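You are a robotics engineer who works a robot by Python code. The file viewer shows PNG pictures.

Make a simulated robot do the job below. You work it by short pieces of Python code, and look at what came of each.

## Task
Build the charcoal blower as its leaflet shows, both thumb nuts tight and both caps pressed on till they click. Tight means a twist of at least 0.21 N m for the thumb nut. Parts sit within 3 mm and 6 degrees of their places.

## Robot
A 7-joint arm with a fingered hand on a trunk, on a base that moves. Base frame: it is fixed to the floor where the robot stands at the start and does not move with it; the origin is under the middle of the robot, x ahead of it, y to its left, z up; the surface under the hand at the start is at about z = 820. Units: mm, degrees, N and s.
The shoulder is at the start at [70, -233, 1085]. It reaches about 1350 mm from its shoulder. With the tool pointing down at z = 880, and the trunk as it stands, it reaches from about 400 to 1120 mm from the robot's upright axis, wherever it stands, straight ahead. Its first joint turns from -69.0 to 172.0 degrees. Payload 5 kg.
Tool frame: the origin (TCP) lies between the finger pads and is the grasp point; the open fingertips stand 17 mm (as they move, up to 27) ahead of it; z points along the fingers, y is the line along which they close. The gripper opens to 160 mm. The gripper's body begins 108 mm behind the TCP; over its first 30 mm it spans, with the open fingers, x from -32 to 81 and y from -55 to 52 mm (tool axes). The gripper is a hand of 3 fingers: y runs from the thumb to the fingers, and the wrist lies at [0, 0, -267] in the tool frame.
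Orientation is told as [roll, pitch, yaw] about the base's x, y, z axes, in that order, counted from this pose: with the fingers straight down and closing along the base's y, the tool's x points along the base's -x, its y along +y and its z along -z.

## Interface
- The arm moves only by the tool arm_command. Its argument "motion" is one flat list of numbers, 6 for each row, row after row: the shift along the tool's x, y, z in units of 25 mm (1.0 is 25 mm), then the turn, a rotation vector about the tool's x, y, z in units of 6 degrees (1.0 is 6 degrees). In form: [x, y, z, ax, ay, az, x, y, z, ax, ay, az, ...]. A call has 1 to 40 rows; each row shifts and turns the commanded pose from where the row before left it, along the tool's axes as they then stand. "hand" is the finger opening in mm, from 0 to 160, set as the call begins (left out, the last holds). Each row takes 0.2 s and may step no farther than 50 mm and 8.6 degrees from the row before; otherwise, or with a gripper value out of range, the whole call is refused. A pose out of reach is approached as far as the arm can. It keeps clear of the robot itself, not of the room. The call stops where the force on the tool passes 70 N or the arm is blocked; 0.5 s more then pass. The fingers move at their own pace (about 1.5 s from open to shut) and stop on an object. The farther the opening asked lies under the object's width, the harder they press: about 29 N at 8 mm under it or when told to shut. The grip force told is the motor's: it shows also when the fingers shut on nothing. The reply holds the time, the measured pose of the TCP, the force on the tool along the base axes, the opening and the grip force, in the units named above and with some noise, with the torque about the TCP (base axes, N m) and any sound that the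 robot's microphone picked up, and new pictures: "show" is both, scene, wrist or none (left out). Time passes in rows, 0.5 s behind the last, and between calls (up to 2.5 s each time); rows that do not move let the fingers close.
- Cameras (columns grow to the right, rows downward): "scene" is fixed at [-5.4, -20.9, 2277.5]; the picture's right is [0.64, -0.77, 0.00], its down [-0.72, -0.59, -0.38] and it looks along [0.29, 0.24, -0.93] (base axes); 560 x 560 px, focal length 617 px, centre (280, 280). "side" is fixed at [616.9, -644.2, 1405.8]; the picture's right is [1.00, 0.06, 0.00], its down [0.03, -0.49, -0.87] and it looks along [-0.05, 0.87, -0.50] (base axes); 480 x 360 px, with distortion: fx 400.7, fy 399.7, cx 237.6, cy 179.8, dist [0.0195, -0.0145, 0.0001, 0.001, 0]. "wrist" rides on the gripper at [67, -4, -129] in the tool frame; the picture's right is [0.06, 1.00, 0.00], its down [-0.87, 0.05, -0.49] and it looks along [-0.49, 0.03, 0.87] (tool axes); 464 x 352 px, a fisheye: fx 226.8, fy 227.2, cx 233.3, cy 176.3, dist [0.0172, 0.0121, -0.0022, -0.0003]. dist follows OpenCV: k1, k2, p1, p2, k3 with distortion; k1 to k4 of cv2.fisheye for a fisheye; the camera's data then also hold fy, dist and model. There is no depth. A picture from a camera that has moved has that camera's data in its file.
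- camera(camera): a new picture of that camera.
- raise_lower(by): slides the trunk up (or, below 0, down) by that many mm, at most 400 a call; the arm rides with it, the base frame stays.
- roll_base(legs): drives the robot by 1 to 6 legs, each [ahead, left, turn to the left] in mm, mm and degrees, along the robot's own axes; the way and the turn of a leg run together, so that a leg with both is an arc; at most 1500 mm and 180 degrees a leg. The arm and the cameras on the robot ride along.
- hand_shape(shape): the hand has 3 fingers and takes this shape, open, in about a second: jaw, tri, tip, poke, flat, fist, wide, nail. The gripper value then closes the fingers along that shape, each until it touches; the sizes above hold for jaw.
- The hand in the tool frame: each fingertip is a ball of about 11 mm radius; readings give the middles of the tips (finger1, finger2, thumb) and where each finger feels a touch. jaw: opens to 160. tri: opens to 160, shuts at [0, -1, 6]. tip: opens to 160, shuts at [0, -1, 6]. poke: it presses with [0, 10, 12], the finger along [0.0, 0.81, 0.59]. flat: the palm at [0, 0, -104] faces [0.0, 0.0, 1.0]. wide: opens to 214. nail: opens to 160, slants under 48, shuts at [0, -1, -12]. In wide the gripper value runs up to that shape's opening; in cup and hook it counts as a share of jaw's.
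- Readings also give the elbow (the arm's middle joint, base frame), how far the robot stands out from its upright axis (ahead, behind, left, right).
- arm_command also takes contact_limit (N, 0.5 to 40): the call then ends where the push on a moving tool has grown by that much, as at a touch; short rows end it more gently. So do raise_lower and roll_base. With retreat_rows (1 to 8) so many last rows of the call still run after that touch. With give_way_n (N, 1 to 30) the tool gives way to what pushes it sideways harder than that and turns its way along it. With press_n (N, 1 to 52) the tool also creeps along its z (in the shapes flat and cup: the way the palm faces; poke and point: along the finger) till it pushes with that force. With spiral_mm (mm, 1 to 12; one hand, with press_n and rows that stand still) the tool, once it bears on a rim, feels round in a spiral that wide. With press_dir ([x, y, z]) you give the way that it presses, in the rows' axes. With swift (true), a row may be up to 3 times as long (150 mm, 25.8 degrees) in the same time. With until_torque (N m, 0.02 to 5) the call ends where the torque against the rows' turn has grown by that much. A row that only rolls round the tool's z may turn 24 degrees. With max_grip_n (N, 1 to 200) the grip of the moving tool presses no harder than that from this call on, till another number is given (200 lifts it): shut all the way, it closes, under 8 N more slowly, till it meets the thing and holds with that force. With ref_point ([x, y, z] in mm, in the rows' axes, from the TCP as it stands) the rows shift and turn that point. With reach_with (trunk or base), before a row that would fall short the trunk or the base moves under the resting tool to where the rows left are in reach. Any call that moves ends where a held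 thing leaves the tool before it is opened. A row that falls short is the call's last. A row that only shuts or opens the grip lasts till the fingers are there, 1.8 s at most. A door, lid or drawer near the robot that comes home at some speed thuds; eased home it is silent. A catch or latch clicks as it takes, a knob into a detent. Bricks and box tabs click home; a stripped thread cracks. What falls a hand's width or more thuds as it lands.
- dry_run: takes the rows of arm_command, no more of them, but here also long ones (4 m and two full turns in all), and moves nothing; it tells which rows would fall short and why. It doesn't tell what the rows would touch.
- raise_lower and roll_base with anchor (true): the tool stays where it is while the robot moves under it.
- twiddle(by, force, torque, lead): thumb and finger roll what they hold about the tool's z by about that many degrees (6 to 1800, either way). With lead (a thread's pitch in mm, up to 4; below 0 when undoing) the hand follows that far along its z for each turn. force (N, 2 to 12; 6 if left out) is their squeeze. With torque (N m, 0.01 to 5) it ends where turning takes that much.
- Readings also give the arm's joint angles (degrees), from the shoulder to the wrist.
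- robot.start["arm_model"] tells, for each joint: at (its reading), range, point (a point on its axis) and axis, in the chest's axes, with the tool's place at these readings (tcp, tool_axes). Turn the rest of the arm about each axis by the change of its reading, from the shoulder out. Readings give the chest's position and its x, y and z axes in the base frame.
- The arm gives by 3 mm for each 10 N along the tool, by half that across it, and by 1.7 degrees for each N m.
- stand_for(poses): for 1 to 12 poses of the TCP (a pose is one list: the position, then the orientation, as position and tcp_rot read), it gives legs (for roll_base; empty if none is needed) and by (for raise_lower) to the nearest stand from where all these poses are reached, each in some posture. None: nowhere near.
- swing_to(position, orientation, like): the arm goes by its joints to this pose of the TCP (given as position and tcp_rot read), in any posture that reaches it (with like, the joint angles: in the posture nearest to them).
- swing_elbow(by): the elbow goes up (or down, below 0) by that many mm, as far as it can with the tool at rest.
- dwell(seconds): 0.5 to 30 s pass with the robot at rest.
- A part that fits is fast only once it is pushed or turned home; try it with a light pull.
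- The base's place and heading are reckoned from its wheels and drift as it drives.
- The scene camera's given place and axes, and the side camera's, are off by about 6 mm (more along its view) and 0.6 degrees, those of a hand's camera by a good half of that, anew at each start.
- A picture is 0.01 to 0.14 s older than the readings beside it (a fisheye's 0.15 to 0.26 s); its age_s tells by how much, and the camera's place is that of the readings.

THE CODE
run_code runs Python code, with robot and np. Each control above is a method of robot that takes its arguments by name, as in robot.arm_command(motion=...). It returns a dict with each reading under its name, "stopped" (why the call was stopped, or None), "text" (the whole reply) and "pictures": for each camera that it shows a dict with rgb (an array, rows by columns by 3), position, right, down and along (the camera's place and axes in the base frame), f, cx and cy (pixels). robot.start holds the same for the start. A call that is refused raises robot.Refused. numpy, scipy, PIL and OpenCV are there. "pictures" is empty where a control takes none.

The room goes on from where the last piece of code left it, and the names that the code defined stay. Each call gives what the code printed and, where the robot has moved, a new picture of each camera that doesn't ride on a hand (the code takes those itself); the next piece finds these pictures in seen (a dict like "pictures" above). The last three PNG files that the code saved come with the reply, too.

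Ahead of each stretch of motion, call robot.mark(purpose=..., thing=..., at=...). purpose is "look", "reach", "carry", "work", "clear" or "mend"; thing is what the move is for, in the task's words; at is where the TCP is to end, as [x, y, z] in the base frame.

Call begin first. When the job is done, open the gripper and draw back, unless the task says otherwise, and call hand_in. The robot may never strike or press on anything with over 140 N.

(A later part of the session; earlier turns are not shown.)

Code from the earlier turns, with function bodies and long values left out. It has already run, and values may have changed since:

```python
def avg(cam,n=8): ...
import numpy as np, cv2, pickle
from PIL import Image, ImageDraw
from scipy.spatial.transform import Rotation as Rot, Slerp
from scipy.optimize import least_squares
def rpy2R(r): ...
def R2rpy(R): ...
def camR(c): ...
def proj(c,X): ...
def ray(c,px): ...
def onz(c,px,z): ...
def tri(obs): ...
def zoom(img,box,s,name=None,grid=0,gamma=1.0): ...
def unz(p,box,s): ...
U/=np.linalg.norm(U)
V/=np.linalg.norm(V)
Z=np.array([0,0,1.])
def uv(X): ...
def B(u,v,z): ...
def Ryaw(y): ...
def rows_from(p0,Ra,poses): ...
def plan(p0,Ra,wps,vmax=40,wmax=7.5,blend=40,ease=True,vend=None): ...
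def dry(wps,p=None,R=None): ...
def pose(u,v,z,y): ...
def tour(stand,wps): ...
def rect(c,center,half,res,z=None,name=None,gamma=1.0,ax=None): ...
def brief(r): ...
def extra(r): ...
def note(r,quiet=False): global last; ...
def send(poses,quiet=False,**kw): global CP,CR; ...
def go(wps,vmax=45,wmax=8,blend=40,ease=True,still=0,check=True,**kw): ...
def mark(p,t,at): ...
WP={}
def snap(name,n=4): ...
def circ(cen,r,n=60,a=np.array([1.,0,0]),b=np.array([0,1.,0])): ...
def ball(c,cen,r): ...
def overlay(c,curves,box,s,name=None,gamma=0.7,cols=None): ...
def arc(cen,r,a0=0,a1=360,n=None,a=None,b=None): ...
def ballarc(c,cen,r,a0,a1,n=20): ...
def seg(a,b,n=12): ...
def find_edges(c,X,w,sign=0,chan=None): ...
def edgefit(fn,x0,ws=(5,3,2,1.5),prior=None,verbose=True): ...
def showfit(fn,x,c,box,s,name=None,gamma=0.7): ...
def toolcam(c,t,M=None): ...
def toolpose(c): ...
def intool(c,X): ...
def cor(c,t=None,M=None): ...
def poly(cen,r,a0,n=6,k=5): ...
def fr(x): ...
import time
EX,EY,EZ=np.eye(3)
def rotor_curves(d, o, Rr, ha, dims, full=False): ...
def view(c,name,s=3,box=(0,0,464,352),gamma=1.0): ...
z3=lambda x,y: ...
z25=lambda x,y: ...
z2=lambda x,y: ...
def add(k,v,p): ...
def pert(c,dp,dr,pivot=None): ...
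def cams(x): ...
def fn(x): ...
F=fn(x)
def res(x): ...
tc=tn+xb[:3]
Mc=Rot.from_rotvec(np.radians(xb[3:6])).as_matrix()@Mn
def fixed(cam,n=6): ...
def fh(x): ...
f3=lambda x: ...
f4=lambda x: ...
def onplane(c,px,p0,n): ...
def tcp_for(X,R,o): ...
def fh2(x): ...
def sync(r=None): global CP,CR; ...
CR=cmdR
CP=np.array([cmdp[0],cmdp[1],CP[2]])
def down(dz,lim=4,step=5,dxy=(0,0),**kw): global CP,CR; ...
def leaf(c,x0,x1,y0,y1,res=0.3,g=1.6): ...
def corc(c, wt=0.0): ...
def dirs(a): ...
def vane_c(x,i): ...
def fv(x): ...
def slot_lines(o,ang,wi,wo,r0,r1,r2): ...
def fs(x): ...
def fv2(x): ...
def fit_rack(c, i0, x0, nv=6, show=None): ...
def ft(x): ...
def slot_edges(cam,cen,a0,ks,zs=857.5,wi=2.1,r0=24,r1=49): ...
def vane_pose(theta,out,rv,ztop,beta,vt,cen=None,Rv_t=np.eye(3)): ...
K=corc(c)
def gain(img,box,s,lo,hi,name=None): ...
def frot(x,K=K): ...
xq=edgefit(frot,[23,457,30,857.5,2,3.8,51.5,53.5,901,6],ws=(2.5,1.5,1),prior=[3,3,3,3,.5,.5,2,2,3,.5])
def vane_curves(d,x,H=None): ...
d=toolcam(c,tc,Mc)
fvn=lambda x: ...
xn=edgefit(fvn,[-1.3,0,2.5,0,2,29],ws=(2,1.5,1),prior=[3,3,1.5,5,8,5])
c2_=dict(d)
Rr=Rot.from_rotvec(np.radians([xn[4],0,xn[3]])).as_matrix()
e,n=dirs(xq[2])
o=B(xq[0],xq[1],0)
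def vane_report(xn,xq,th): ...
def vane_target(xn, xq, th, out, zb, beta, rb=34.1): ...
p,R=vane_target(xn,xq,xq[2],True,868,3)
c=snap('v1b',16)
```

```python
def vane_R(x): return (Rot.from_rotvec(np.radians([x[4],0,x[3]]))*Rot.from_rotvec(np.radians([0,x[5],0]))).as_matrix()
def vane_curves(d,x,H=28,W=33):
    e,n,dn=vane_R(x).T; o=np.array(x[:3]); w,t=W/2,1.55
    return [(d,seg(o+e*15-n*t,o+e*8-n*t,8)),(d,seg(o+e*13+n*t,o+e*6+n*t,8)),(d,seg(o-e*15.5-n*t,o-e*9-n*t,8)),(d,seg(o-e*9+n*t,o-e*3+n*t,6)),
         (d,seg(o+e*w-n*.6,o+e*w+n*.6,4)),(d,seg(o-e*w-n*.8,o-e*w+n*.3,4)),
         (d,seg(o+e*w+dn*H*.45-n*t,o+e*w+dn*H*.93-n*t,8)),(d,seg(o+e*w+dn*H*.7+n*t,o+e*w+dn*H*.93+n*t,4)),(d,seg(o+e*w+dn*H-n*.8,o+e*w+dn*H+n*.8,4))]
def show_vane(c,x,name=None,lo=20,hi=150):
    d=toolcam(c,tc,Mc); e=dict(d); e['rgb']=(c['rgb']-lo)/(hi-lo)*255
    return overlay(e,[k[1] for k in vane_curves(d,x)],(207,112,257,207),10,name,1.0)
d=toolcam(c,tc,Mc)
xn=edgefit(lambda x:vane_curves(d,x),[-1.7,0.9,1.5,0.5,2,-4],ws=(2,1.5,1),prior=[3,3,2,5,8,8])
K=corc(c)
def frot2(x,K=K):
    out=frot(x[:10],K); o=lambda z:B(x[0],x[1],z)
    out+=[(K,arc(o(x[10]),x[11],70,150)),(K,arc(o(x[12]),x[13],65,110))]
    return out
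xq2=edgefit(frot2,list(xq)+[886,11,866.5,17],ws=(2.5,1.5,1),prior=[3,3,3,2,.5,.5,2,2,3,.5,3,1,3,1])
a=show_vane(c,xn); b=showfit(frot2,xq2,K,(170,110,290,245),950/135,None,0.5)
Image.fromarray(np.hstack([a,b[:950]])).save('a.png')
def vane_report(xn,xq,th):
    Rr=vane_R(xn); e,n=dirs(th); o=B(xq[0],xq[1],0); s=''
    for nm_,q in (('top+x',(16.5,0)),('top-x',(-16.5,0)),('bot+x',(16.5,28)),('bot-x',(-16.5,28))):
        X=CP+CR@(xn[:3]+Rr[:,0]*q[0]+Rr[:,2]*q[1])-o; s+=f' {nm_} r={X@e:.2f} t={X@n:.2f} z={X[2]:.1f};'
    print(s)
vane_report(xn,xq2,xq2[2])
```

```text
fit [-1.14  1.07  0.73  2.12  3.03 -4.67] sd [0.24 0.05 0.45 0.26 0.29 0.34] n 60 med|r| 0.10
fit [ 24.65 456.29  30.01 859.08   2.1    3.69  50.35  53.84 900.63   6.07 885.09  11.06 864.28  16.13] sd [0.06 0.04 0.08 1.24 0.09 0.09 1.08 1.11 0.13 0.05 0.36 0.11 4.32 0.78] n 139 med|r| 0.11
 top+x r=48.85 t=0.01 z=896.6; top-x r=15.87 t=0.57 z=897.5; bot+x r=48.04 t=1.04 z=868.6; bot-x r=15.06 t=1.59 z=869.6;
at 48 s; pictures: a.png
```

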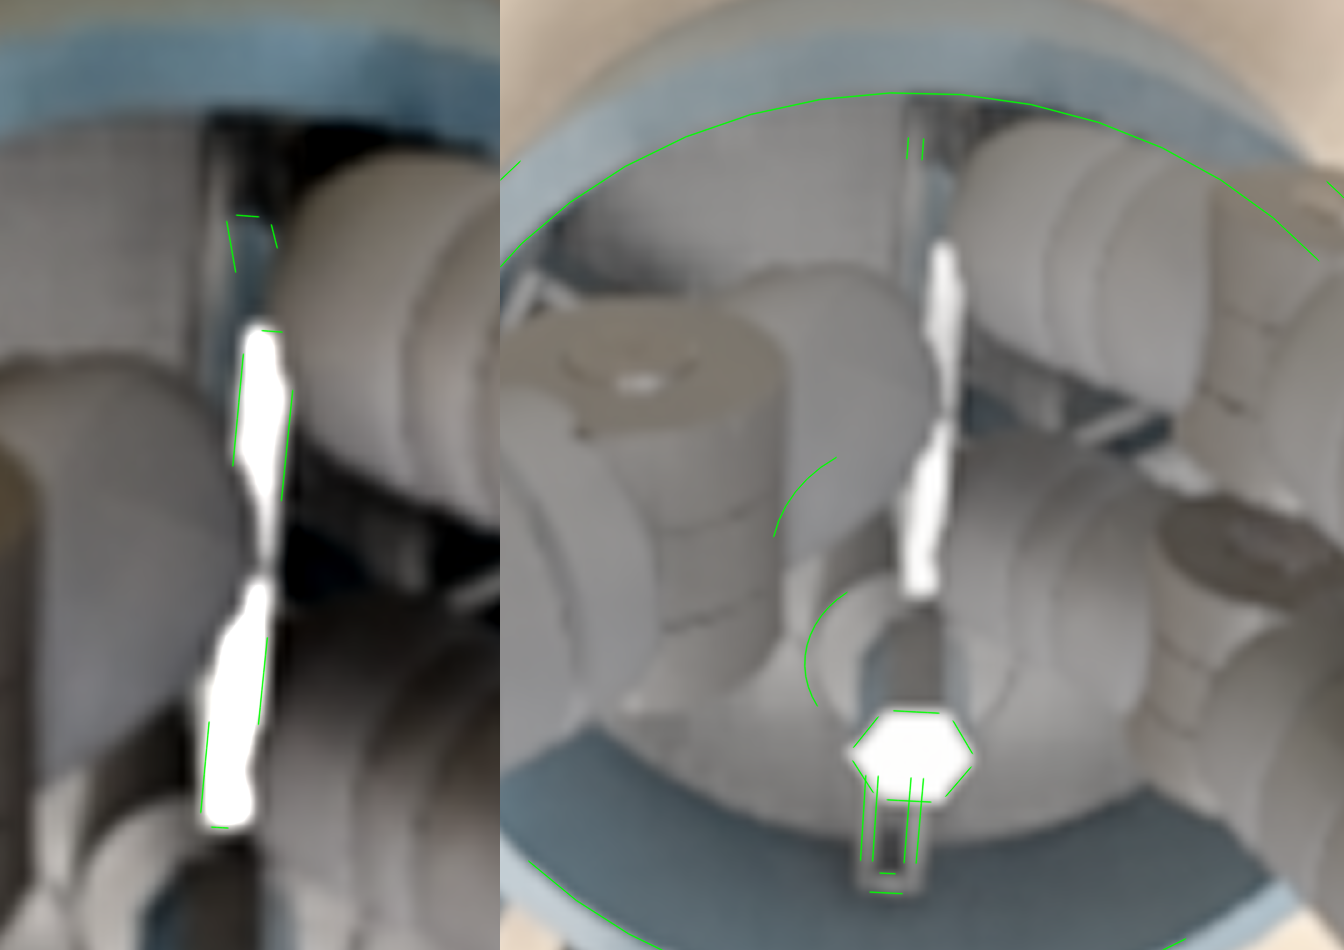

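```python
lib4=r'''
def segdist(P,a,b):
    ab=b-a; t=np.clip(((P-a)@ab)/(ab@ab),0,1); return np.linalg.norm(P-a-t[...,None]*ab,axis=-1)
def hand_caps(T):
    T=np.array(T,float); caps=[]
    for t in T[:2]:
        x=15*np.sign(t[0]); k=(t[1]-16); a=np.array([x,t[1],t[2]]); b=np.array([x,t[1]+18.5-0.2*k,t[2]-21-0.07*k]); c=np.array([x,49+0.55*k,-51]); e=np.array([x,40,-108])
        caps+=[(a,b,11.3),(b-[9,0,0],b+[9,0,0],13.5),(b,c,14),(c-[9,0,0],c+[9,0,0],15),(c,e,16)]
    t=T[2]; k=-t[1]-16; a=np.array([0,t[1],t[2]]); b=np.array([0,t[1]-10+0.1*k,t[2]-22]); c=np.array([0,-49.5-0.55*k,-52]); e=np.array([0,-38,-108])
    caps+=[(a,b,13.2),(b-[10,0,0],b+[10,0,0],14),(b,c,16),(c-[10,0,0],c+[10,0,0],17),(c,e,18)]
    return caps
def visible(cam_t,X,T,occ=None,skip=1.5):
    """X in tool frame; occ(P)->bool inside"""
    L=np.linalg.norm(X-cam_t,axis=1); s=np.linspace(0.15,1,220)[None,:]*(1-skip/L)[:,None]
    P=cam_t+s[...,None]*(X-cam_t)[:,None]; bad=np.zeros(P.shape[:2],bool)
    if T is not None:
        for a,b,r in hand_caps(T): bad|=segdist(P,a,b)<r
    if occ is not None: bad|=occ(P)
    return ~bad.any(1)
def edgefit2(fn,x0,ws=(3,2,1.5),prior=None,verbose=True,fs=0.3):
    """fn(x,vis)-> list of (cam,points,mask or None[,sign,chan]); masks are made only when vis is True"""
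    x=np.array(x0,float); x0=x.copy()
    for w in ws:
        F=fn(x,True); E=[]
        for k in F:
            q,n,ok=find_edges(k[0],k[1],w,*k[3:])
            if k[2] is not None: ok=ok&k[2]
            E.append((q,n,ok))
        def res(x):
            r=[(((proj(k[0],k[1][ok])-q[ok])*n[ok]).sum(1)) for k,(q,n,ok) in zip(fn(x,False),E) if ok.any()]
            if prior is not None: r.append((x-x0)/np.array(prior)*0.3)
            return np.concatenate(r)
        s=least_squares(res,x,loss='cauchy',f_scale=fs); x=s.x
    if verbose:
        try: sd=np.sqrt(np.diag(np.linalg.inv(s.jac.T@s.jac)))*0.3
        except Exception: sd=None
        print('fit',x,'sd',sd,'n',len(s.fun),'med|r| %.2f'%np.median(np.abs(s.fun)))
    return x
def show2(F,cam,box,s,name=None,gamma=0.6):
    im=np.ascontiguousarray(zoom(cam['rgb'],box,s,gamma=gamma))
    for k in F:
        if k[0]['rgb'] is not cam['rgb']: continue
        X=k[1] if k[2] is None else k[1][k[2]]
        if len(X):
            for p in (proj(k[0],X)-np.array(box[:2],int)+0.5)*s-0.5: cv2.circle(im,tuple(np.round(p*16).astype(int).tolist()),20,(0,255,0),-1,cv2.LINE_AA,4)
    if name: Image.fromarray(im).save(name)
    return im
def cyl(P,r,z0,z1,cx=0,cy=0): return (np.hypot(P[...,0]-cx,P[...,1]-cy)<r)&(P[...,2]>z0)&(P[...,2]<z1)
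def A(r,z,a0=0,a1=360,n=None,cx=0,cy=0): return arc([cx,cy,z],r,a0,a1,n or max(8,int((a1-a0)/360*min(90,max(24,r*4)))),EX,EY)
def place(c,curves,o,Rm,occ,vis,hand=True):
    """curves in a local frame (origin o, axes Rm, given in the frame of c['cp'],c['cR']); returns entries in the tool frame"""
    d=c.get('_tc')
    if d is None or d.get('_key')!=tuple(tc)+tuple(Mc.ravel()): d=c['_tc']=toolcam({k:v for k,v in c.items() if k!='_tc'},tc,Mc); d['_key']=tuple(tc)+tuple(Mc.ravel())
    Rt=c['cR'].T@Rm; ot=c['cR'].T@(o-c['cp']); out=[]
    for cv in curves:
        ex=()
        if isinstance(cv,tuple): cv,ex=cv[0],cv[1:]
        X=ot+cv@Rt.T; m=None
        if vis: m=visible(tc,X,c['tips'] if hand else None,(lambda P:occ((P-ot)@Rt,P)) if occ else None)
        out.append((d,X,m)+ex)
    return out
def Rz(a): return Rot.from_euler('z',a,degrees=True).as_matrix()
UVZ=np.array([U,V,Z]).T
'''
open('lib4.py','w').write(lib4); exec(lib4)
# rotor model, z=0 at the slot tops
DN=['zd','rd','wi','wo','r1','r2','z1','rr1','z2','rr2','z3','r3','zr','ri','ro']
D0_=dict(zd=-11,rd=54.5,wi=2,wo=4,r1=51,r2=53.5,z1=7.5,rr1=17,z2=27,rr2=11,z3=43,r3=6,zr=18.5,ri=57.4,ro=63.5)
def rotor_model(D,housing,vanes=(),held=False):
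    cv=[A(D['rd'],D['zd']),A(D['rr1'],D['z1']),A(D['rr2'],D['z2'])]
    for k in range(6):
        Q=Rz(60*k)
        for s in (1,-1):
            cv+=[seg([23,s*D['wi'],0],[49,s*D['wi'],0],8)@Q.T,seg([23,s*D['wo'],0],[50,s*D['wo'],0],8)@Q.T]
        cv+=[seg([D['r1'],-1,0],[D['r1'],1,0],3)@Q.T,seg([D['r2'],-2.5,0],[D['r2'],2.5,0],4)@Q.T]
        cv+=[seg([D['r3']*.866,-2.2,D['z3']],[D['r3']*.866,2.2,D['z3']],5)@Q.T]
    if housing: cv+=[A(D['ri'],D['zr']),A(D['ro'],D['zr'])]
    def occ(P,Pt):
        r=np.hypot(P[...,0],P[...,1]); z=P[...,2]
        b=cyl(P,D['rr1']-.3,-12,D['z1']-.3)|cyl(P,D['rr2']-.3,0,D['z2']-.3)|cyl(P,D['r3']*.9,0,D['z3']-.5)
        a=np.arctan2(P[...,1],P[...,0]); k=np.round(a/np.pi*3); t=np.abs(r*np.sin(a-k*np.pi/3))
        b|=(t<D['wo']+1)&(r<D['r2']+1.5)&(r>19)&(z<-0.8)&(z>-12)
        for v in vanes: b|=(np.mod(k,6)==v)&(t<2.8)&(r>16)&(r<52)&(z<19)
        if housing: b|=(r>D['ri']+.3)&(r<D['ro']-.3)&(z<D['zr']-.3)
        if held: b|=(np.abs(Pt[...,0]+1)<19)&(np.abs(Pt[...,1]-0.5)<3)&(Pt[...,2]>0)&(Pt[...,2]<33)
        return b
    return cv,occ
pics=[('rot1b',False,False,[529,509,834.5,8]),('rot2',False,False,[529,509,834.5,8]),('rot3',False,False,[531,506,834.5,8]),('lf2',True,False,[23,457,858.5,30]),('v1a',True,True,[23.6,456.7,858.5,30]),('v1b',True,True,[24.6,456.3,858.5,30])]
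for k in ('rot1b','rot2','rot3'):
    p,R=toolpose(WP[k]); WP[k]['cp'],WP[k]['cR']=p,R
def fj(x,vis):
    D=dict(zip(DN,x[:15])); out=[]
    for i,(k,hs,held,_) in enumerate(pics):
        u,v,z,a=x[15+4*i:19+4*i]; cv,occ=rotor_model(D,hs,held=held)
        out+=place(WP[k],cv,B(u,v,z),UVZ@Rz(a),occ,vis)
    return out
x0=np.array([D0_[k] for k in DN]+sum([p[3] for p in pics],[]),float)
for i in range(3):
    p=pics[i]; cc=cor(WP[p[0]])
x0[15:17]=x0[19:21]=[526.5,509.5]; x0[23:25]=[527,509.5]
pr=[3,2,.5,.5,2,2,3,1,3,1,3,.5,3,0.02,1]+[4,4,4,4]*6
t0=time.time(); xj=edgefit2(fj,x0,ws=(3,2,1.2),prior=pr); print(time.time()-t0)
DD=dict(zip(DN,xj[:15])); print({k:round(v,2) for k,v in DD.items()})
F=fj(xj,True)
Image.fromarray(np.hstack([show2(F,WP['rot2'],(165,55,305,200),5.5),show2(F,WP['rot3'],(155,65,305,210),5.5)])).save('a.png')
Image.fromarray(np.hstack([show2(F,WP['v1a'],(150,100,295,245),5.5),show2(F,WP['v1b'],(150,105,295,250),5.5)])).save('b.png')
```

```text
Traceback (most recent call last):
  File "code41", line 103, in <module>
    t0=time.time(); xj=edgefit2(fj,x0,ws=(3,2,1.2),prior=pr); print(time.time()-t0)
                       ~~~~~~~~^^^^^^^^^^^^^^^^^^^^^^^^^^^^^
IndexError: boolean index did not match indexed array along axis 0; size of axis is 64 but size of corresponding boolean axis is 68
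at 48 s; pictures: none, as the robot has not moved
```

```python
def rotor_model(D,housing,vanes=(),held=False):
    cv=[A(D['rd'],D['zd'],n=90),A(D['rr1'],D['z1'],n=50),A(D['rr2'],D['z2'],n=40)]
    for k in range(6):
        Q=Rz(60*k)
        for s in (1,-1):
            cv+=[seg([23,s*D['wi'],0],[49,s*D['wi'],0],8)@Q.T,seg([23,s*D['wo'],0],[50,s*D['wo'],0],8)@Q.T]
        cv+=[seg([D['r1'],-1,0],[D['r1'],1,0],3)@Q.T,seg([D['r2'],-2.5,0],[D['r2'],2.5,0],4)@Q.T]
        cv+=[seg([D['r3']*.866,-2.2,D['z3']],[D['r3']*.866,2.2,D['z3']],5)@Q.T]
    if housing: cv+=[A(D['ri'],D['zr'],n=90),A(D['ro'],D['zr'],n=90)]
    def occ(P,Pt):
        r=np.hypot(P[...,0],P[...,1]); z=P[...,2]
        b=cyl(P,D['rr1']-.3,-12,D['z1']-.3)|cyl(P,D['rr2']-.3,0,D['z2']-.3)|cyl(P,D['r3']*.9,0,D['z3']-.5)
        a=np.arctan2(P[...,1],P[...,0]); k=np.round(a/np.pi*3); t=np.abs(r*np.sin(a-k*np.pi/3))
        b|=(t<D['wo']+1)&(r<D['r2']+1.5)&(r>19)&(z<-0.8)&(z>-12)
        for v in vanes: b|=(np.mod(k,6)==v)&(t<2.8)&(r>16)&(r<52)&(z<19)
        if housing: b|=(r>D['ri']+.3)&(r<D['ro']-.3)&(z<D['zr']-.3)
        if held: b|=(np.abs(Pt[...,0]+1)<19)&(np.abs(Pt[...,1]-0.5)<3)&(Pt[...,2]>0)&(Pt[...,2]<33)
        return b
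    return cv,occ
t0=time.time(); xj=edgefit2(fj,x0,ws=(3,2,1.2),prior=pr); print(time.time()-t0)
DD=dict(zip(DN,xj[:15])); print({k:round(v,2) for k,v in DD.items()})
F=fj(xj,True)
Image.fromarray(np.hstack([show2(F,WP['rot2'],(165,55,305,200),5.5),show2(F,WP['rot3'],(155,65,305,210),5.5)])).save('a.png')
Image.fromarray(np.hstack([show2(F,WP['v1a'],(150,100,295,245),5.5),show2(F,WP['v1b'],(150,105,295,250),5.5)])).save('b.png')
```

```text
fit [-10.76  55.15   1.75   4.39  52.52  54.71   7.72  16.93  25.61  10.32  43.44   6.01  19.85  57.4   63.65 528.97 509.71 832.04   8.68 528.52 510.1  827.84
   8.3  529.33 509.   833.53   5.87  23.03 457.29 857.51  30.58  23.75 456.8  859.33  30.12  24.8  456.33 857.59  30.44] sd [0.15 0.1  0.03 0.04 0.1  0.11 0.22 0.06 0.16 0.04 0.14 0.03 0.15 0.02 0.05 0.25 0.07 0.46 0.11 0.06 0.11 0.35 0.05 0.08 0.11 0.3  0.09 0.12 0.09 0.35 0.14
 0.07 0.05 0.2  0.15 0.08 0.05 0.19 0.11] n 1313 med|r| 0.12
89.04993414878845
{'zd': np.float64(-10.76), 'rd': np.float64(55.15), 'wi': np.float64(1.75), 'wo': np.float64(4.39), 'r1': np.float64(52.52), 'r2': np.float64(54.71), 'z1': np.float64(7.72), 'rr1': np.float64(16.93), 'z2': np.float64(25.61), 'rr2': np.float64(10.32), 'z3': np.float64(43.44), 'r3': np.float64(6.01), 'zr': np.float64(19.85), 'ri': np.float64(57.4), 'ro': np.float64(63.65)}
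at 48 s; pictures: a.png, b.png
```

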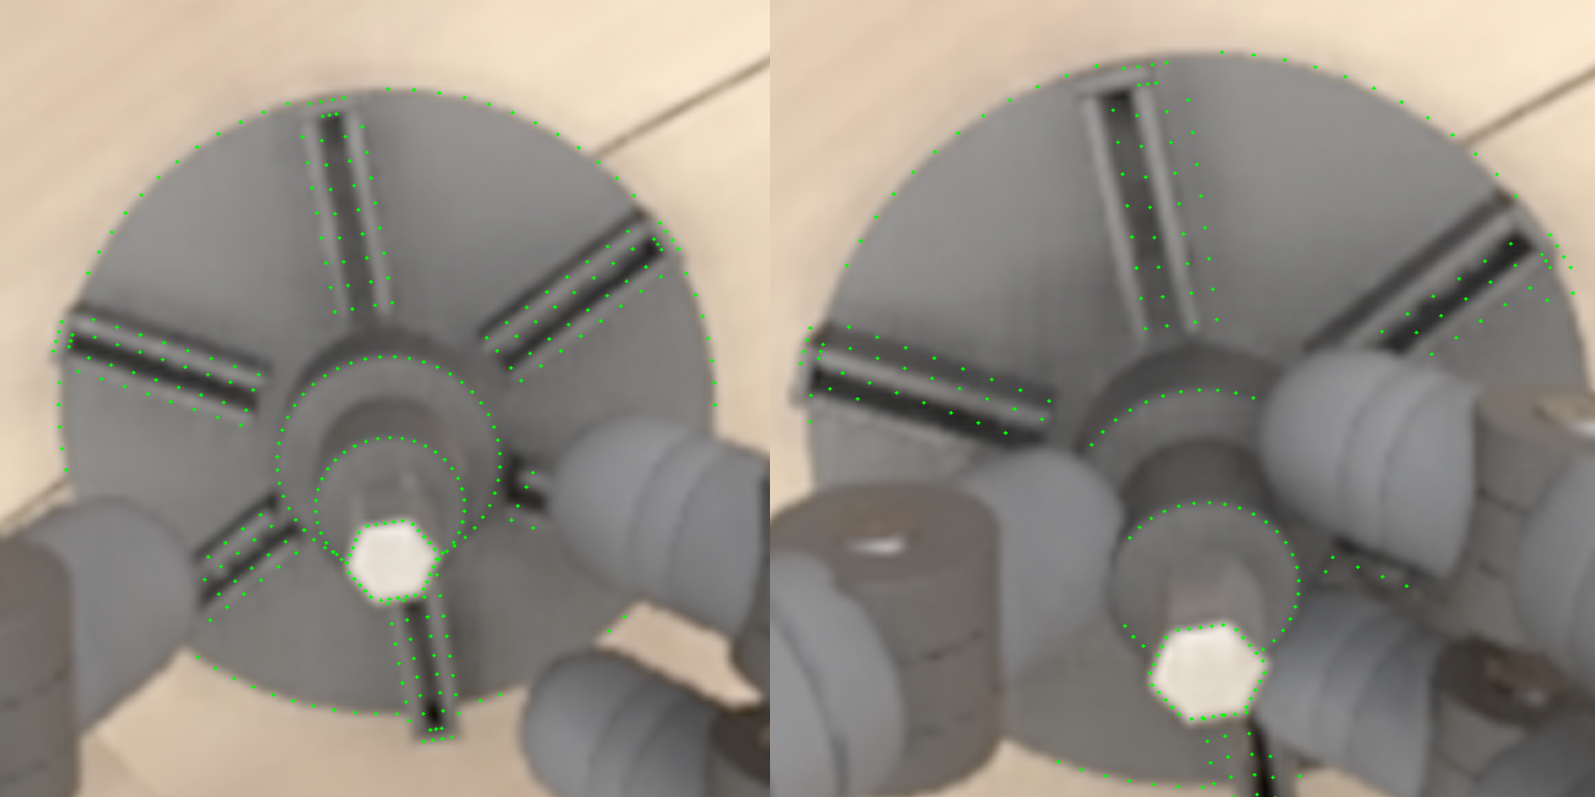

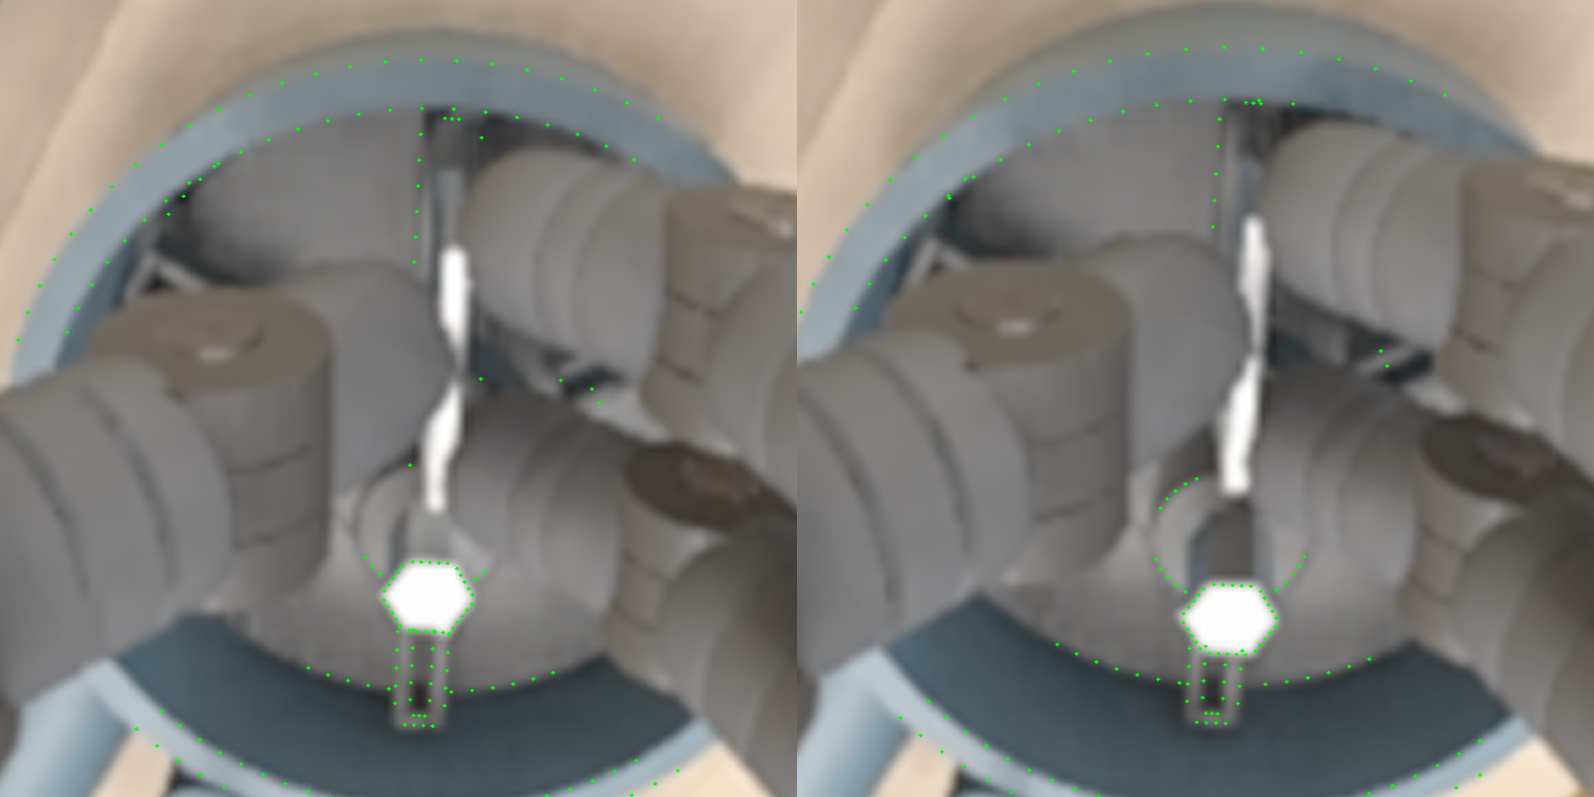

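```python
x0=xj.copy(); x0[15+4*2+3]=8.6; x0[2]=2; x0[3]=4
xj=edgefit2(fj,x0,ws=(1.5,1.0),prior=pr)
DD=dict(zip(DN,xj[:15])); print({k:float(round(v,2)) for k,v in DD.items()})
F=fj(xj,True)
Image.fromarray(np.hstack([show2(F,WP['rot2'],(165,55,305,200),5.5),show2(F,WP['rot3'],(155,65,305,210),5.5)])).save('a.png')
def vane_curves(d,x,H=29,W=32.9,b=0.2):
    e,n,dn=vane_R(x).T; o=np.array(x[:3]); w,t=W/2,1.5
    return [(d,seg(o+e*15-n*(t+b),o+e*8-n*(t+b),8)),(d,seg(o+e*13+n*t,o+e*6+n*t,8)),(d,seg(o-e*15.5-n*(t+b),o-e*9-n*(t+b),8)),(d,seg(o-e*9+n*t,o-e*3+n*t,6)),
         (d,seg(o+e*(w+b)-n*.6,o+e*(w+b)+n*.4,4)),(d,seg(o-e*(w+b)-n*.8,o-e*(w+b)+n*.3,4)),
         (d,seg(o+e*w+dn*H*.45-n*t,o+e*w+dn*H*.93-n*t,8)),(d,seg(o+e*w+dn*H*.7+n*t,o+e*w+dn*H*.93+n*t,4)),(d,seg(o+e*w+dn*H-n*.8,o+e*w+dn*H+n*.8,4))]
def vane_report(xn,xq,th):
    Rr=vane_R(xn); e,n=dirs(th); o=B(xq[0],xq[1],xq[2]); s=''
    for nm_,q in (('top+x',(16.45,0)),('top-x',(-16.45,0)),('bot+x',(16.45,29)),('bot-x',(-16.45,29))):
        X=CP+CR@(xn[:3]+Rr[:,0]*q[0]+Rr[:,2]*q[1])-o; s+=f' {nm_} r={X@e:.2f} t={X@n:.2f} h={X[2]:.1f};'
    print(s)
d=toolcam(WP['v1a'],tc,Mc); xa=edgefit(lambda x:vane_curves(d,x),[-1.7,0.9,2.5,0.5,2,0],ws=(2,1.5,1),prior=[3,3,2,5,8,8])
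d=toolcam(WP['v1b'],tc,Mc); xn=edgefit(lambda x:vane_curves(d,x),[-1.7,0.9,1.5,0.5,2,-4],ws=(2,1.5,1),prior=[3,3,2,5,8,8])
xq=xj[-4:]; vane_report(xn,xq,xq[3])
Image.fromarray(np.hstack([show_vane(WP['v1a'],xa),show_vane(WP['v1b'],xn)])).save('b.png')
```

```text
fit [-10.67  55.17   1.81   4.31  52.52  54.81   7.62  16.88  25.74  10.35  43.55   6.01  19.97  57.4   63.66 529.1  509.73 831.79   8.65 528.54 510.13 827.64
   8.31 529.46 508.97 833.39   9.89  23.03 457.28 857.39  30.57  23.74 456.8  859.22  30.17  24.79 456.33 857.46  30.46] sd [0.13 0.1  0.03 0.03 0.09 0.1  0.21 0.06 0.15 0.04 0.13 0.03 0.14 0.02 0.05 0.25 0.06 0.44 0.11 0.06 0.1  0.33 0.05 0.07 0.1  0.27 0.06 0.12 0.09 0.34 0.13
 0.07 0.05 0.19 0.14 0.08 0.05 0.18 0.12] n 1342 med|r| 0.11
{'zd': -10.67, 'rd': 55.17, 'wi': 1.81, 'wo': 4.31, 'r1': 52.52, 'r2': 54.81, 'z1': 7.62, 'rr1': 16.88, 'z2': 25.74, 'rr2': 10.35, 'z3': 43.55, 'r3': 6.01, 'zr': 19.97, 'ri': 57.4, 'ro': 63.66}
fit [-2.16  1.01  3.57  0.86  2.29 -0.25] sd [0.22 0.05 0.45 0.24 0.26 0.29] n 60 med|r| 0.11
fit [-1.66  1.18  1.69  2.15  3.23 -4.57] sd [0.23 0.04 0.44 0.26 0.29 0.31] n 60 med|r| 0.10
 top+x r=48.19 t=-0.46 h=38.2; top-x r=15.31 t=0.36 h=39.1; bot+x r=47.41 t=0.71 h=9.2; bot-x r=14.53 t=1.53 h=10.1;
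at 48 s; pictures: a.png, b.png
```

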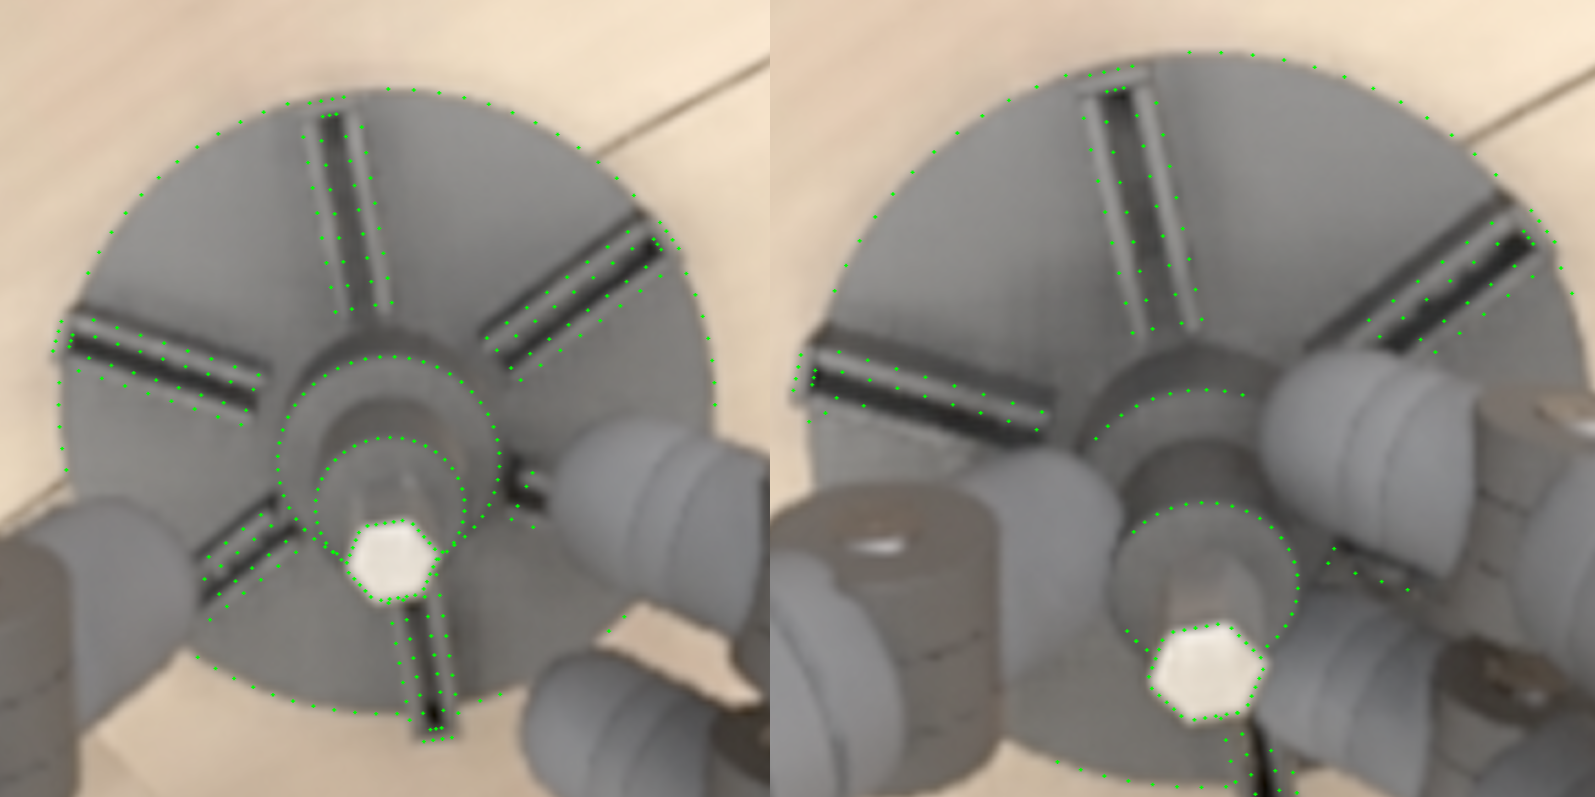

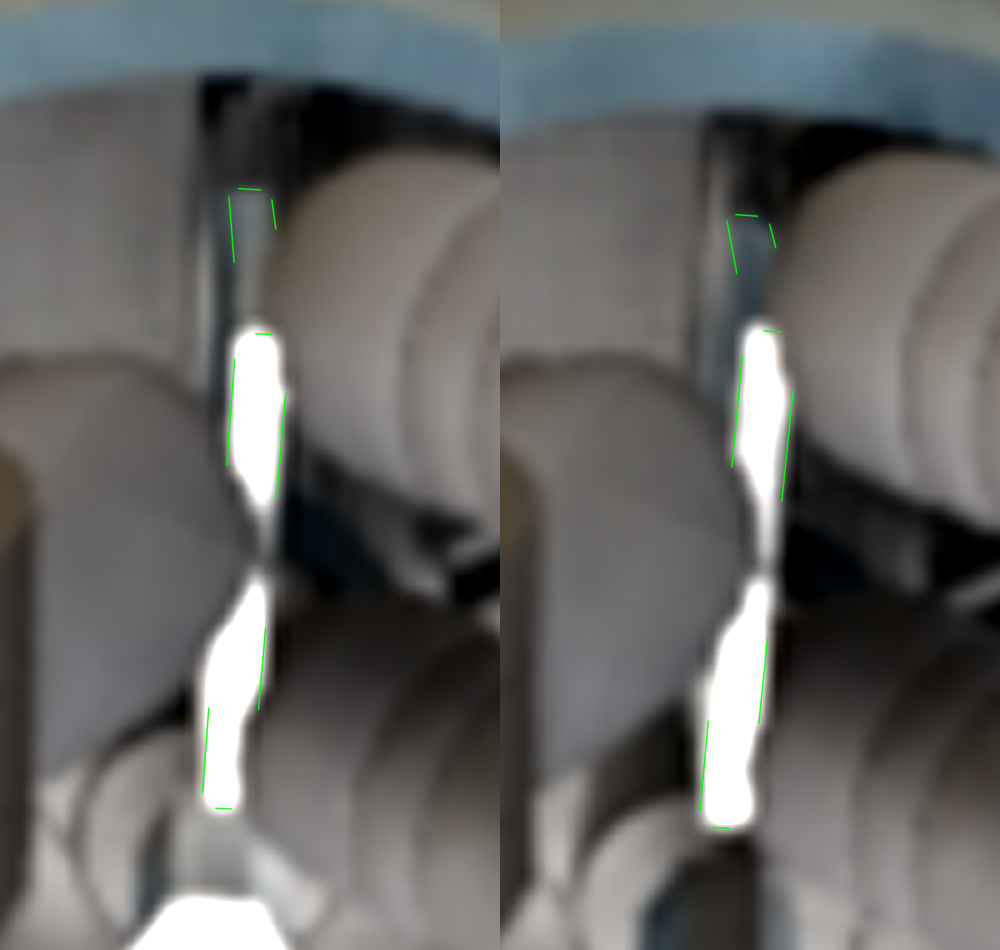

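```python
def vane_target(xn,xq,th,out,hb,beta,rb=35.05,t=0,keep=0.5):
    # bottom-edge centre at radius rb, hb above the slot tops
    Rr=vane_R(xn); x2=np.array(xn,float); x2[4]*=keep; e,n=dirs(th)
    p,R=vane_pose(th,out,rb,xq[2]+hb,beta,xn[:3]+Rr[:,2]*29,cen=xq[:2],Rv_t=vane_R(x2))
    return p+n*t,R
def fit_rotor(c,x0,vanes=(),held=True,ws=(2.5,1.5,1),name=None):
    def f(x,vis):
        cv,occ=rotor_model(DD,True,vanes,held); return place(c,cv,B(*x[:3]),UVZ@Rz(x[3]),occ,vis)
    x=edgefit2(f,x0,ws=ws,prior=[3,3,2,4])
    if name: show2(f(x,True),c,(140,70,325,260),5.5,name)
    return x
xn=np.array([-1.66,1.05,1.69,1.0,2.8,-4.57])
p,R=vane_target(xn,xq,xq[3],True,7.5,8)
pm,Rm_=vane_target(xn,xq,xq[3],True,11,3,rb=35.3)
mark('mend','vane',p-Z*10)
r=go([(pm,Rm_),(p,R)],vmax=4,wmax=3,ease=False,still=2,blend=2); vane_report(xn,xq,xq[3])
c=snap('v1c',16)
xq=fit_rotor(c,xq,name='a.png')
d=toolcam(c,tc,Mc); xn2=edgefit(lambda x:vane_curves(d,x),xn,ws=(1.5,1),prior=[3,3,2,5,8,8]); show_vane(c,xn2,'b.png')
vane_report(xn,xq,xq[3]); vane_report(xn2,xq,xq[3])
```

```text
t=49.2 uv=[ 50.76 472.   897.1 ] rot=[1.5, 12.4, 161.0] F=[-0.2, 0.0, 3.9] T=[0.0, 0.05, 0.0] w=0.0 g=8.2 stop=None
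   tips [[15.1, 9.8, 6.6], [-15.4, 8.9, 6.7], [0.7, -10.7, 4.3]] J [104.0, 33.5, -125.8, 132.3, -72.8, -15.1, -32.9] ['mean force: [-0.17, -0.34, 3.66]', 'touch: [[14.2, 2.0, 5.2], [-15.1, 0.8, 6.4], [-0.1, -2.0, 3.8]]', "joints allow a turn about the tool's z of: [200.0, -140.0]"]
   meas-cmd [-1.64 -1.03  1.45] [0.16 0.11 0.11]
 top+x r=47.31 t=-0.68 h=38.5; top-x r=14.73 t=-0.74 h=33.9; bot+x r=51.34 t=0.03 h=9.8; bot-x r=18.76 t=-0.03 h=5.2;
fit [ 25.79 457.3  856.26  29.94] sd [0.05 0.04 0.08 0.1 ] n 207 med|r| 0.14
fit [ -2.58   1.42   3.51   2.81   2.21 -14.69] sd [0.64 0.05 1.39 0.39 1.83 2.74] n 56 med|r| 0.10
 top+x r=45.97 t=-0.59 h=39.7; top-x r=13.39 t=-0.95 h=35.1; bot+x r=49.99 t=0.15 h=11.0; bot-x r=17.41 t=-0.21 h=6.4;
 top+x r=45.62 t=-1.51 h=34.8; top-x r=12.75 t=-0.91 h=36.1; bot+x r=44.56 t=-0.89 h=5.9; bot-x r=11.69 t=-0.29 h=7.1;
at 49 s; pictures: scene, side, a.png, b.png
```

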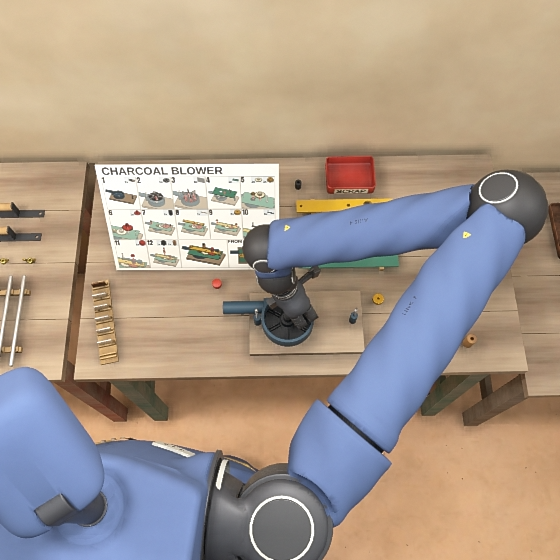

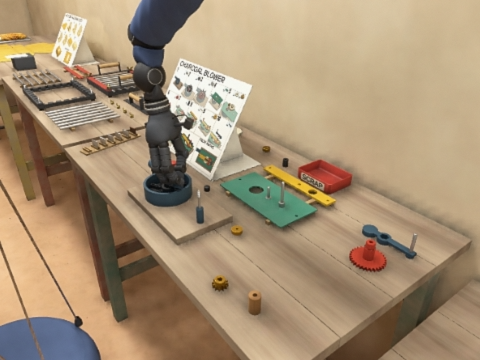

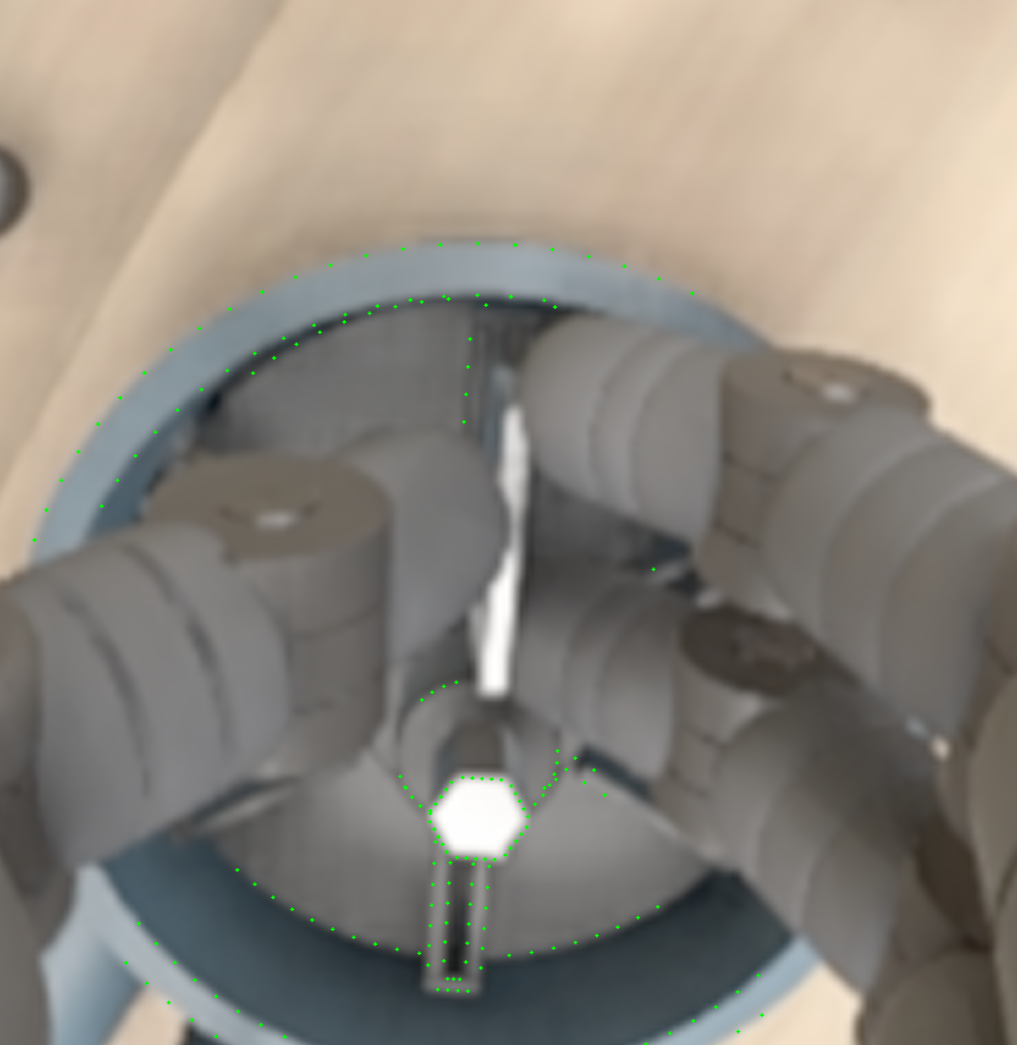

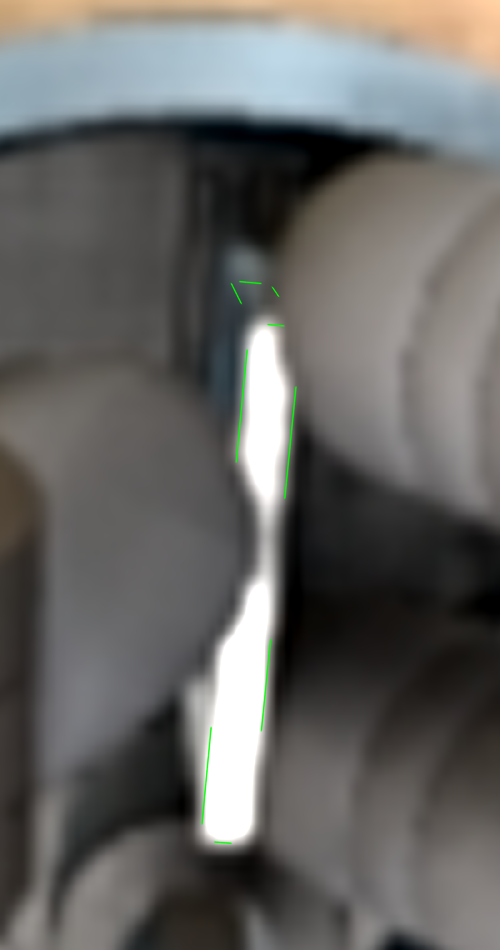

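```python
xn2=edgefit(lambda x:vane_curves(d,x),[-1.7,1.1,1.0,1.5,2.5,-8.5],ws=(1.2,1),prior=[3,3,2,5,8,8]); 
a=show_vane(c,xn2,None,20,110); b=gain(c['rgb'],(207,112,257,207),10,20,110); Image.fromarray(np.hstack([a,b])).save('b.png')
vane_report(xn2,xq,xq[3])
```

```text
fit [-1.1   1.33  0.18  2.86  4.74 -9.77] sd [0.22 0.04 0.43 0.25 0.32 0.28] n 60 med|r| 0.07
 top+x r=46.33 t=-1.22 h=39.8; top-x r=13.47 t=-0.79 h=38.2; bot+x r=47.74 t=0.62 h=10.9; bot-x r=14.88 t=1.05 h=9.3;
at 49 s; pictures: b.png
```

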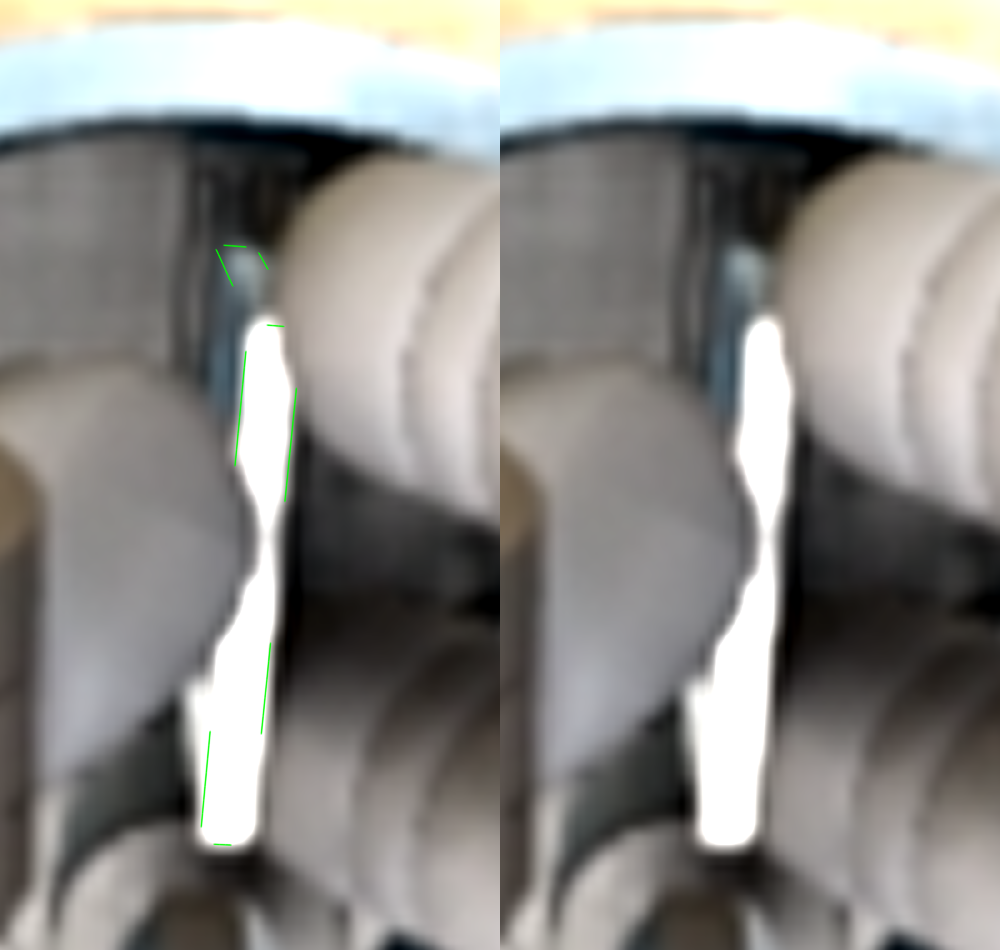

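```python
VH=29.
for Hh in (28,29,30,31):
    x=edgefit(lambda x:vane_curves(d,x,H=Hh),xn2,ws=(1.2,1),prior=[3,3,2,5,8,8],verbose=False); e,n,dn=vane_R(x).T
    q=x[:3]-e*16.45+dn*Hh; print(Hh,x,(proj(d,q-n*1.5)[0]-[207,112]+.5)*10-.5, (CP+CR@q)[2]-xq[2])
xn=xn2.copy(); xn[3]=1.8; xn[4]=4.5
p1,R1=vane_target(xn,xq,xq[3],True,13.5,3,rb=32)
p2,R2=vane_target(xn,xq,xq[3],True,14,6,rb=38.3)
p3,R3=vane_target(xn,xq,xq[3],True,7,7,rb=38.3)
print(uv(CP),uv(p1),uv(p2),uv(p3),R2rpy(R3))
mark('mend','vane',p3)
r=go([(p1,R1),(p2,R2),(p3,R3)],vmax=3.5,wmax=3,ease=False,still=2,blend=1.5); vane_report(xn,xq,xq[3])
c=snap('v1d',16)
xq=fit_rotor(c,xq,name='a.png')
d=toolcam(c,tc,Mc); xn2=edgefit(lambda x:vane_curves(d,x),xn,ws=(1.2,1),prior=[3,3,2,5,8,8])
a=show_vane(c,xn2,None,20,110); b=gain(c['rgb'],(207,112,257,207),10,20,110); Image.fromarray(np.hstack([a,b])).save('b.png')
vane_report(xn,xq,xq[3]); vane_report(xn2,xq,xq[3])
```

```text
28 [-0.95  1.35 -0.12  2.99  5.02 -9.65] [173.39 682.95] 10.617106342388183
29 [-1.01  1.35  0.01  2.99  4.85 -9.87] [173.54 679.68] 9.534504130997561
30 [ -1.11   1.35   0.23   2.97   4.65 -10.18] [174.03 677.13] 8.37912325288471
31 [ -1.16   1.36   0.34   3.     4.62 -10.43] [173.23 674.36] 7.3221398335266485
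[ 52.39 473.04 895.65] [ 52.97 473.24 899.06] [ 57.1  475.62 899.49] [ 56.66 475.37 892.45] [  2.79  16.73 161.25]
t=50.8 uv=[ 55.82 473.28 892.8 ] rot=[2.6, 16.6, 161.3] F=[0.3, -0.8, 0.7] T=[-0.04, 0.02, -0.04] w=0.0 g=7.6 stop=None
   tips [[15.1, 9.8, 6.6], [-15.4, 8.9, 6.7], [0.7, -10.7, 4.3]] J [103.5, 30.2, -126.9, 132.2, -75.8, -17.0, -28.8] ['mean force: [-0.41, -0.07, 0.1]', 'touch: [[15.4, 2.8, 8.0], [-14.8, 0.7, 6.2], [-0.1, -2.0, 5.6]]', "joints allow a turn about the tool's z of: [200.0, -140.0]"]
   meas-cmd [-0.84 -2.09  0.35] [0.22 0.06 0.1 ]
 top+x r=51.12 t=-1.01 h=37.8; top-x r=18.46 t=-1.23 h=33.8; bot+x r=54.63 t=0.11 h=9.0; bot-x r=21.97 t=-0.11 h=5.0;
fit [ 25.47 457.39 857.72  29.73] sd [0.06 0.05 0.1  0.1 ] n 240 med|r| 0.19
fit [-1.35  0.91  0.02  2.34  3.32 -8.23] sd [0.31 0.04 0.5  0.25 0.29 0.41] n 59 med|r| 0.12
 top+x r=51.36 t=-1.06 h=36.3; top-x r=18.70 t=-1.40 h=32.3; bot+x r=54.86 t=0.07 h=7.5; bot-x r=22.21 t=-0.27 h=3.5;
 top+x r=51.00 t=-0.87 h=36.8; top-x r=18.46 t=-0.77 h=31.9; bot+x r=55.30 t=-0.28 h=8.1; bot-x r=22.77 t=-0.18 h=3.3;
at 51 s; pictures: scene, side, a.png, b.png
```

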